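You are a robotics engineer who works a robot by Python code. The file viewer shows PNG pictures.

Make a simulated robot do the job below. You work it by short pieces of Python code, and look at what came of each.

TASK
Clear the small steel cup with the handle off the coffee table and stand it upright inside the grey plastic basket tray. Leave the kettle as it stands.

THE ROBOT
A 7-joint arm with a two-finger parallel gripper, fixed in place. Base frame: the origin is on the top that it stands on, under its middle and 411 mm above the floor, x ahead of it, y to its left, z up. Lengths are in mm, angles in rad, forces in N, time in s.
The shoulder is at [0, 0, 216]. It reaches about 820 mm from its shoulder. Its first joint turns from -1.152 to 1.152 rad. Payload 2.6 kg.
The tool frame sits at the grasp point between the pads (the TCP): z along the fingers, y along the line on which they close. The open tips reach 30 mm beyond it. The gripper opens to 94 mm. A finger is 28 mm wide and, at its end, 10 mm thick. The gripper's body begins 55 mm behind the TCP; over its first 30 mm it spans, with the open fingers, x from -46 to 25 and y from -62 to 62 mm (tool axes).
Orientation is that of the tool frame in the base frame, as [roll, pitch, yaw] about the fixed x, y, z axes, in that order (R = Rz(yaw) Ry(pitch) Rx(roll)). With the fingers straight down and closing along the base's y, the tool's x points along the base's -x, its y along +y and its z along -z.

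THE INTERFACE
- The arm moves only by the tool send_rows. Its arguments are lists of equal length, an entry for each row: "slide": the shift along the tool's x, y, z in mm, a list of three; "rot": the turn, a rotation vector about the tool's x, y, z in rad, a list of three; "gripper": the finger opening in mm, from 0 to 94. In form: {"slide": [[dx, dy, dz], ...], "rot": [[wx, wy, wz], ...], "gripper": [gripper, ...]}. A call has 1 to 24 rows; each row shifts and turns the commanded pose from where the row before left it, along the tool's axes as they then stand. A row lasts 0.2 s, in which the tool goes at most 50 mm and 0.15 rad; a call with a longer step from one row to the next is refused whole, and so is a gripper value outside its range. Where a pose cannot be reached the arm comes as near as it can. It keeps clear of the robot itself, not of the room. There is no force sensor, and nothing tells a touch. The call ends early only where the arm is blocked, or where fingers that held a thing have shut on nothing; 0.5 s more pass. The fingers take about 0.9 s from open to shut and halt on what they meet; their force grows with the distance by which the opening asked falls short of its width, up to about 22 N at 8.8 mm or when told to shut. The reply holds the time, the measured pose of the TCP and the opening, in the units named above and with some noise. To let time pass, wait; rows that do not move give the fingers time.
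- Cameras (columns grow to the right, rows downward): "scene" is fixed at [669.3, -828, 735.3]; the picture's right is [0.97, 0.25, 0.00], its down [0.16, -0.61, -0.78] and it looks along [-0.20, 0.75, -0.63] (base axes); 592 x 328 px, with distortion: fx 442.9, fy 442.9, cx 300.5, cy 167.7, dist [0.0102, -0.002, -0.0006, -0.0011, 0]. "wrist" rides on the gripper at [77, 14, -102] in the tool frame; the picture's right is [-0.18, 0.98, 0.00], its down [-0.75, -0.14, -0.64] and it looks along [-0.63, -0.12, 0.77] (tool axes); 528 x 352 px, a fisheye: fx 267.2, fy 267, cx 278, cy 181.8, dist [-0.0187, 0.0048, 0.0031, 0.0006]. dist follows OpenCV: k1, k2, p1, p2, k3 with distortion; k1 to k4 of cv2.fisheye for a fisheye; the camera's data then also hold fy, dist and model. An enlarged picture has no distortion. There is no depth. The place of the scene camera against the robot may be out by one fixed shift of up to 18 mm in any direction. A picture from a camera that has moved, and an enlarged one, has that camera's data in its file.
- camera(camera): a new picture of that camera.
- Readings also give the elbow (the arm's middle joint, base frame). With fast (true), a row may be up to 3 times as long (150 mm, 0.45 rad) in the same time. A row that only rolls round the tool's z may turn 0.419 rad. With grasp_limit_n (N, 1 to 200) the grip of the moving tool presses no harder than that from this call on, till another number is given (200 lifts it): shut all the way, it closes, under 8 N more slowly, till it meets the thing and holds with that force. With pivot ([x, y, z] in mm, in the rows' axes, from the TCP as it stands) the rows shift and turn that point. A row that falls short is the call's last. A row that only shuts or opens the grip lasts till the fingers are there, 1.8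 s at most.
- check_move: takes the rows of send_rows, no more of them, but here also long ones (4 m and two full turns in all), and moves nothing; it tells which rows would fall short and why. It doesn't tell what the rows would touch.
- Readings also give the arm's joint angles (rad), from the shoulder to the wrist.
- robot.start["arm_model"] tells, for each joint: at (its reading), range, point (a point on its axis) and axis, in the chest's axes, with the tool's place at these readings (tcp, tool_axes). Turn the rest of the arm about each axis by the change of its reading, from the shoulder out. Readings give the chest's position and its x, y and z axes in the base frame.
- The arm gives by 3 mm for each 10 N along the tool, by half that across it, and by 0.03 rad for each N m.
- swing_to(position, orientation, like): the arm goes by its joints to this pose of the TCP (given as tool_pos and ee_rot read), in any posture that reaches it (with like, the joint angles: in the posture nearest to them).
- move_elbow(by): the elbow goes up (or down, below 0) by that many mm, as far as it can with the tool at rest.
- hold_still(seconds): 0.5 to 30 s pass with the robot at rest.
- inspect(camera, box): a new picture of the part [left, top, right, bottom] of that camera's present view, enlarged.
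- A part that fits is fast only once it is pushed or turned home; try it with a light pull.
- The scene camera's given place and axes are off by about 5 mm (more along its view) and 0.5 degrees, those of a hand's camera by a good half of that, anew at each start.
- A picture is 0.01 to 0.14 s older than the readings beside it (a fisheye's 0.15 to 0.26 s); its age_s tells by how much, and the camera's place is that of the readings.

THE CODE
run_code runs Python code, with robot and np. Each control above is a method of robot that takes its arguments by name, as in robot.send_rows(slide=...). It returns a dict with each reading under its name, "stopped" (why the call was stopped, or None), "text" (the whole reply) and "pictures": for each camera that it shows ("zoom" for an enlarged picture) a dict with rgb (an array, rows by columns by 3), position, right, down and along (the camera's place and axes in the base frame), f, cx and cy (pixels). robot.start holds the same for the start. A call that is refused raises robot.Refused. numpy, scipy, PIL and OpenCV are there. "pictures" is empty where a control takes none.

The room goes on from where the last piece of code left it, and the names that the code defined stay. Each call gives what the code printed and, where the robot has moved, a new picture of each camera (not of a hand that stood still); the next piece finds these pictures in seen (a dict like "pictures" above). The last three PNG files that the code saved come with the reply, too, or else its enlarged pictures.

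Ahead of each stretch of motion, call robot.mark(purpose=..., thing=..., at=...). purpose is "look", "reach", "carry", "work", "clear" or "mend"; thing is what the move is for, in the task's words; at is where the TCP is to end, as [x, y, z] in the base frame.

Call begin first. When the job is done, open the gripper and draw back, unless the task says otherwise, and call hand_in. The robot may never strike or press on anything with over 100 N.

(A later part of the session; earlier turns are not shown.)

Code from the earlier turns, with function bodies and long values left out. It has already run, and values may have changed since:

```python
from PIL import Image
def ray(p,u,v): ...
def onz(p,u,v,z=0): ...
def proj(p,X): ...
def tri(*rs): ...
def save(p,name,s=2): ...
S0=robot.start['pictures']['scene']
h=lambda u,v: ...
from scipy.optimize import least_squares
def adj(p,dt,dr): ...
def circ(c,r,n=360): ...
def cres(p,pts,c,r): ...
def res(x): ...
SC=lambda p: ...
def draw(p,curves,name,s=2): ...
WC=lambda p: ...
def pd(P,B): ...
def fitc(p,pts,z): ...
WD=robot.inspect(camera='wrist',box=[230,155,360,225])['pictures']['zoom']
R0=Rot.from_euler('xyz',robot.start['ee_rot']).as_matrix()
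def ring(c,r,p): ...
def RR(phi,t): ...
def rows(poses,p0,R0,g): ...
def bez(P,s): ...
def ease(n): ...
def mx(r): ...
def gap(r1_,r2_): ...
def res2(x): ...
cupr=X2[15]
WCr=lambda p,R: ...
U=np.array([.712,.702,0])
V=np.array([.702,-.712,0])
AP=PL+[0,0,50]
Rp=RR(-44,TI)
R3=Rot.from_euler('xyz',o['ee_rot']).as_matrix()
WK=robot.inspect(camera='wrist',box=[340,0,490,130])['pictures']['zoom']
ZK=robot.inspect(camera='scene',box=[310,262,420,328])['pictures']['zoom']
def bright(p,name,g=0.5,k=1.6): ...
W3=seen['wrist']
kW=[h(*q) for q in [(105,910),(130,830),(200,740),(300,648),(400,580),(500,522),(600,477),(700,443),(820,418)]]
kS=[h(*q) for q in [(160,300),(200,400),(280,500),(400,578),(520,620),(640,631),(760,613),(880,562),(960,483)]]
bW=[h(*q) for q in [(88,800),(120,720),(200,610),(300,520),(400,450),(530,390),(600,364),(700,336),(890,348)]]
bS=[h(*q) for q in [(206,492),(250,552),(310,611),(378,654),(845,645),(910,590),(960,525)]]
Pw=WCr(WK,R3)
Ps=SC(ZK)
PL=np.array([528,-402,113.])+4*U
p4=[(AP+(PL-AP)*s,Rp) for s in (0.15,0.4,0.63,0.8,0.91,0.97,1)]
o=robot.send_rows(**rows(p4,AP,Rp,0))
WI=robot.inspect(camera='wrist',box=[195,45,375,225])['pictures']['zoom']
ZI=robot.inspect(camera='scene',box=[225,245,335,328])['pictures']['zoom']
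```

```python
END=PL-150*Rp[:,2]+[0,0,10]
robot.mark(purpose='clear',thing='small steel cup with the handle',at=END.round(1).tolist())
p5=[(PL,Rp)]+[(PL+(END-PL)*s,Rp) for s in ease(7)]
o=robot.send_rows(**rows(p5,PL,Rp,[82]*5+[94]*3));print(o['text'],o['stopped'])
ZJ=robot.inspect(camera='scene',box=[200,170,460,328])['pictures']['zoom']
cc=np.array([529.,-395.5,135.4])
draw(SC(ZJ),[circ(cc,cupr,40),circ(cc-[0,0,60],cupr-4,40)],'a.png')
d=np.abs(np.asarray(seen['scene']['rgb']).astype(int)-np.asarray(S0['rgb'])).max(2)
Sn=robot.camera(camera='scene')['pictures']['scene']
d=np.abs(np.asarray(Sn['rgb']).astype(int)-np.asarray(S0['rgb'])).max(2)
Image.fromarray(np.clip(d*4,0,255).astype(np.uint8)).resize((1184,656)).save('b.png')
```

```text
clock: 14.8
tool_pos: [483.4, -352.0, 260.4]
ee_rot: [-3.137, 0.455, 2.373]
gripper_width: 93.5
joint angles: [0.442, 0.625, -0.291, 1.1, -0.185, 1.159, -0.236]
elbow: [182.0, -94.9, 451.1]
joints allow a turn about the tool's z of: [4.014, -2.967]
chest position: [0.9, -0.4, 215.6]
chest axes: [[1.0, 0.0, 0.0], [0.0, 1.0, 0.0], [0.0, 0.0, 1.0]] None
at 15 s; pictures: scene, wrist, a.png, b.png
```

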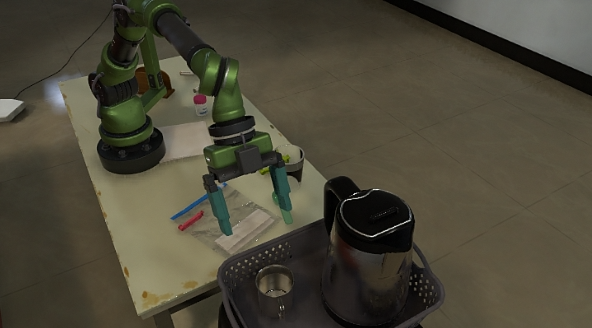

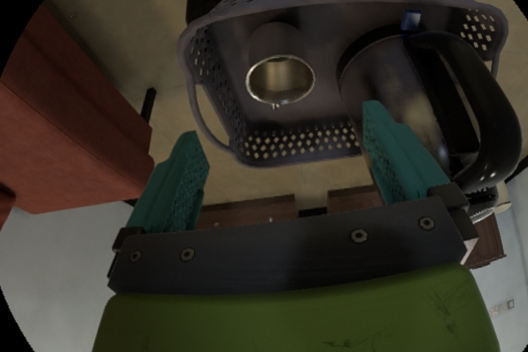

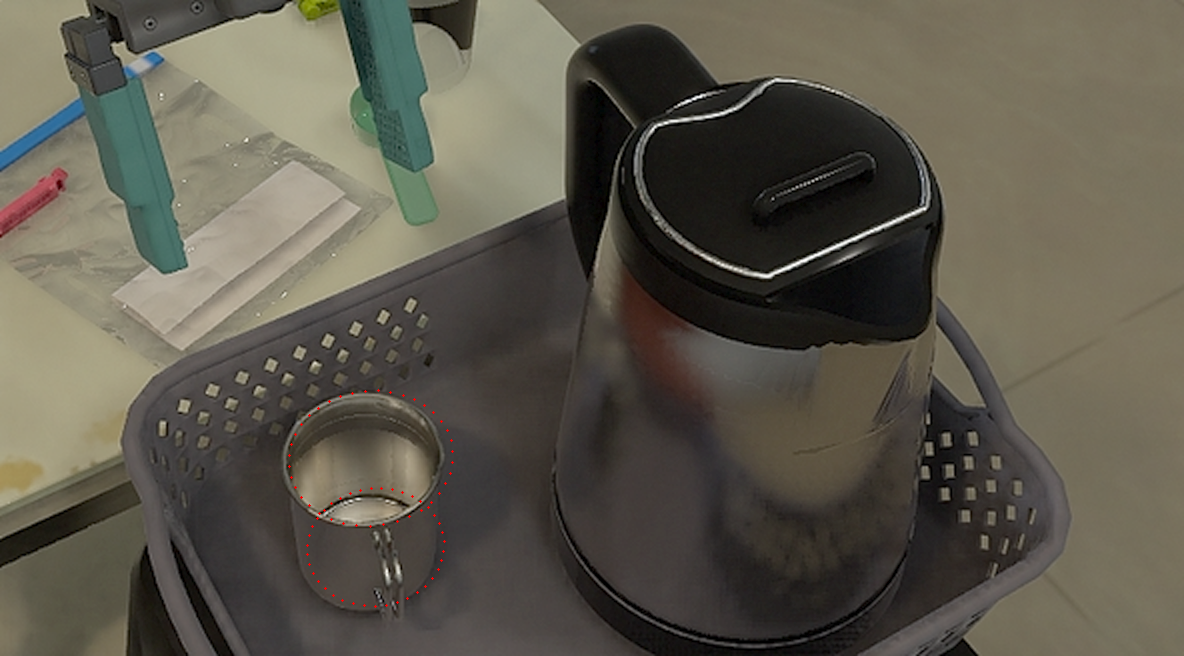

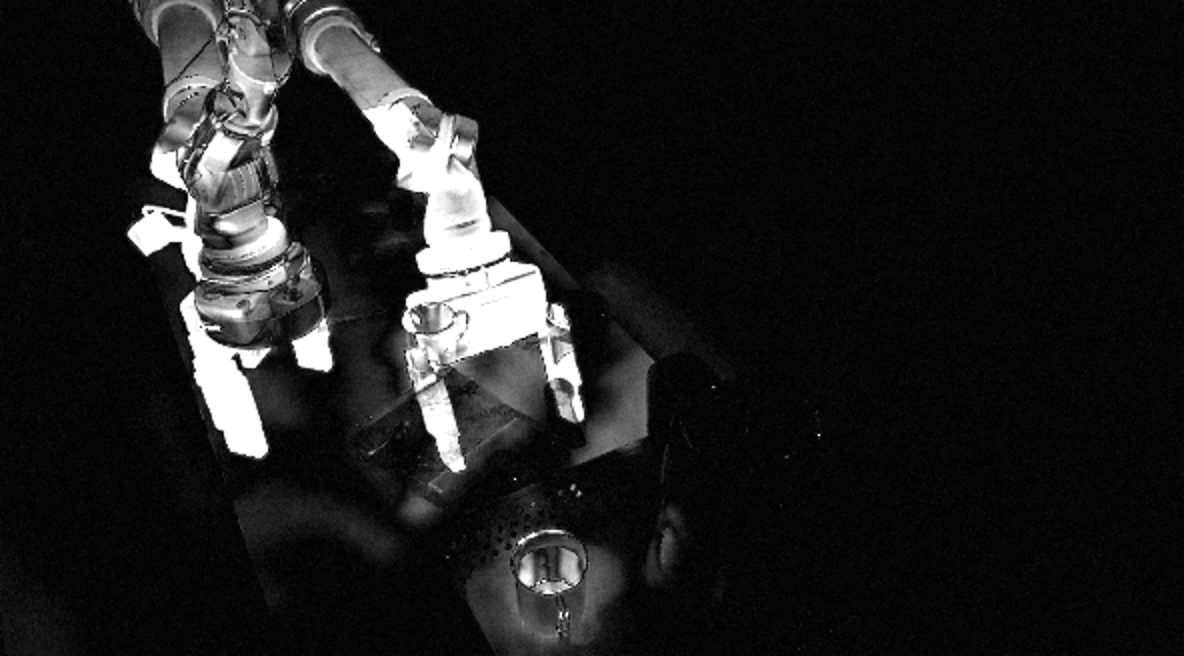

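```python
a=np.hstack([np.asarray(S0['rgb'])[40:240,110:320],np.asarray(Sn['rgb'])[40:240,110:320]]).astype(np.uint8)
Image.fromarray(a).resize((1260,600),Image.LANCZOS).save('a.png')
```

```text
at 15 s; pictures: a.png
```

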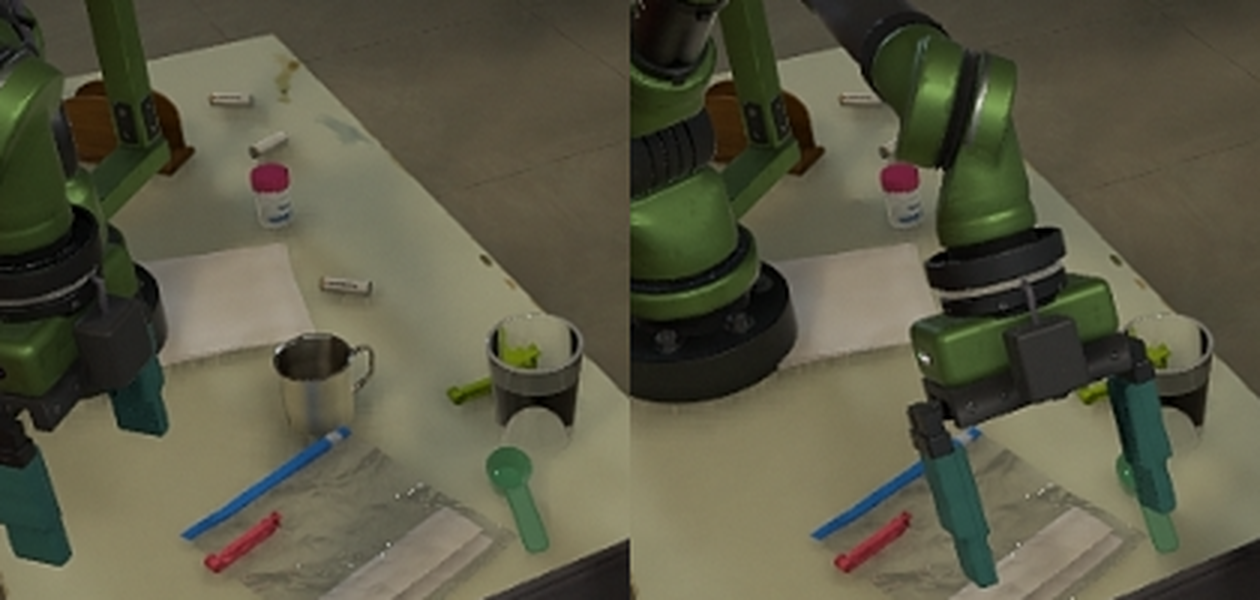

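Request:
hand_in()

```text
Handed in.
```

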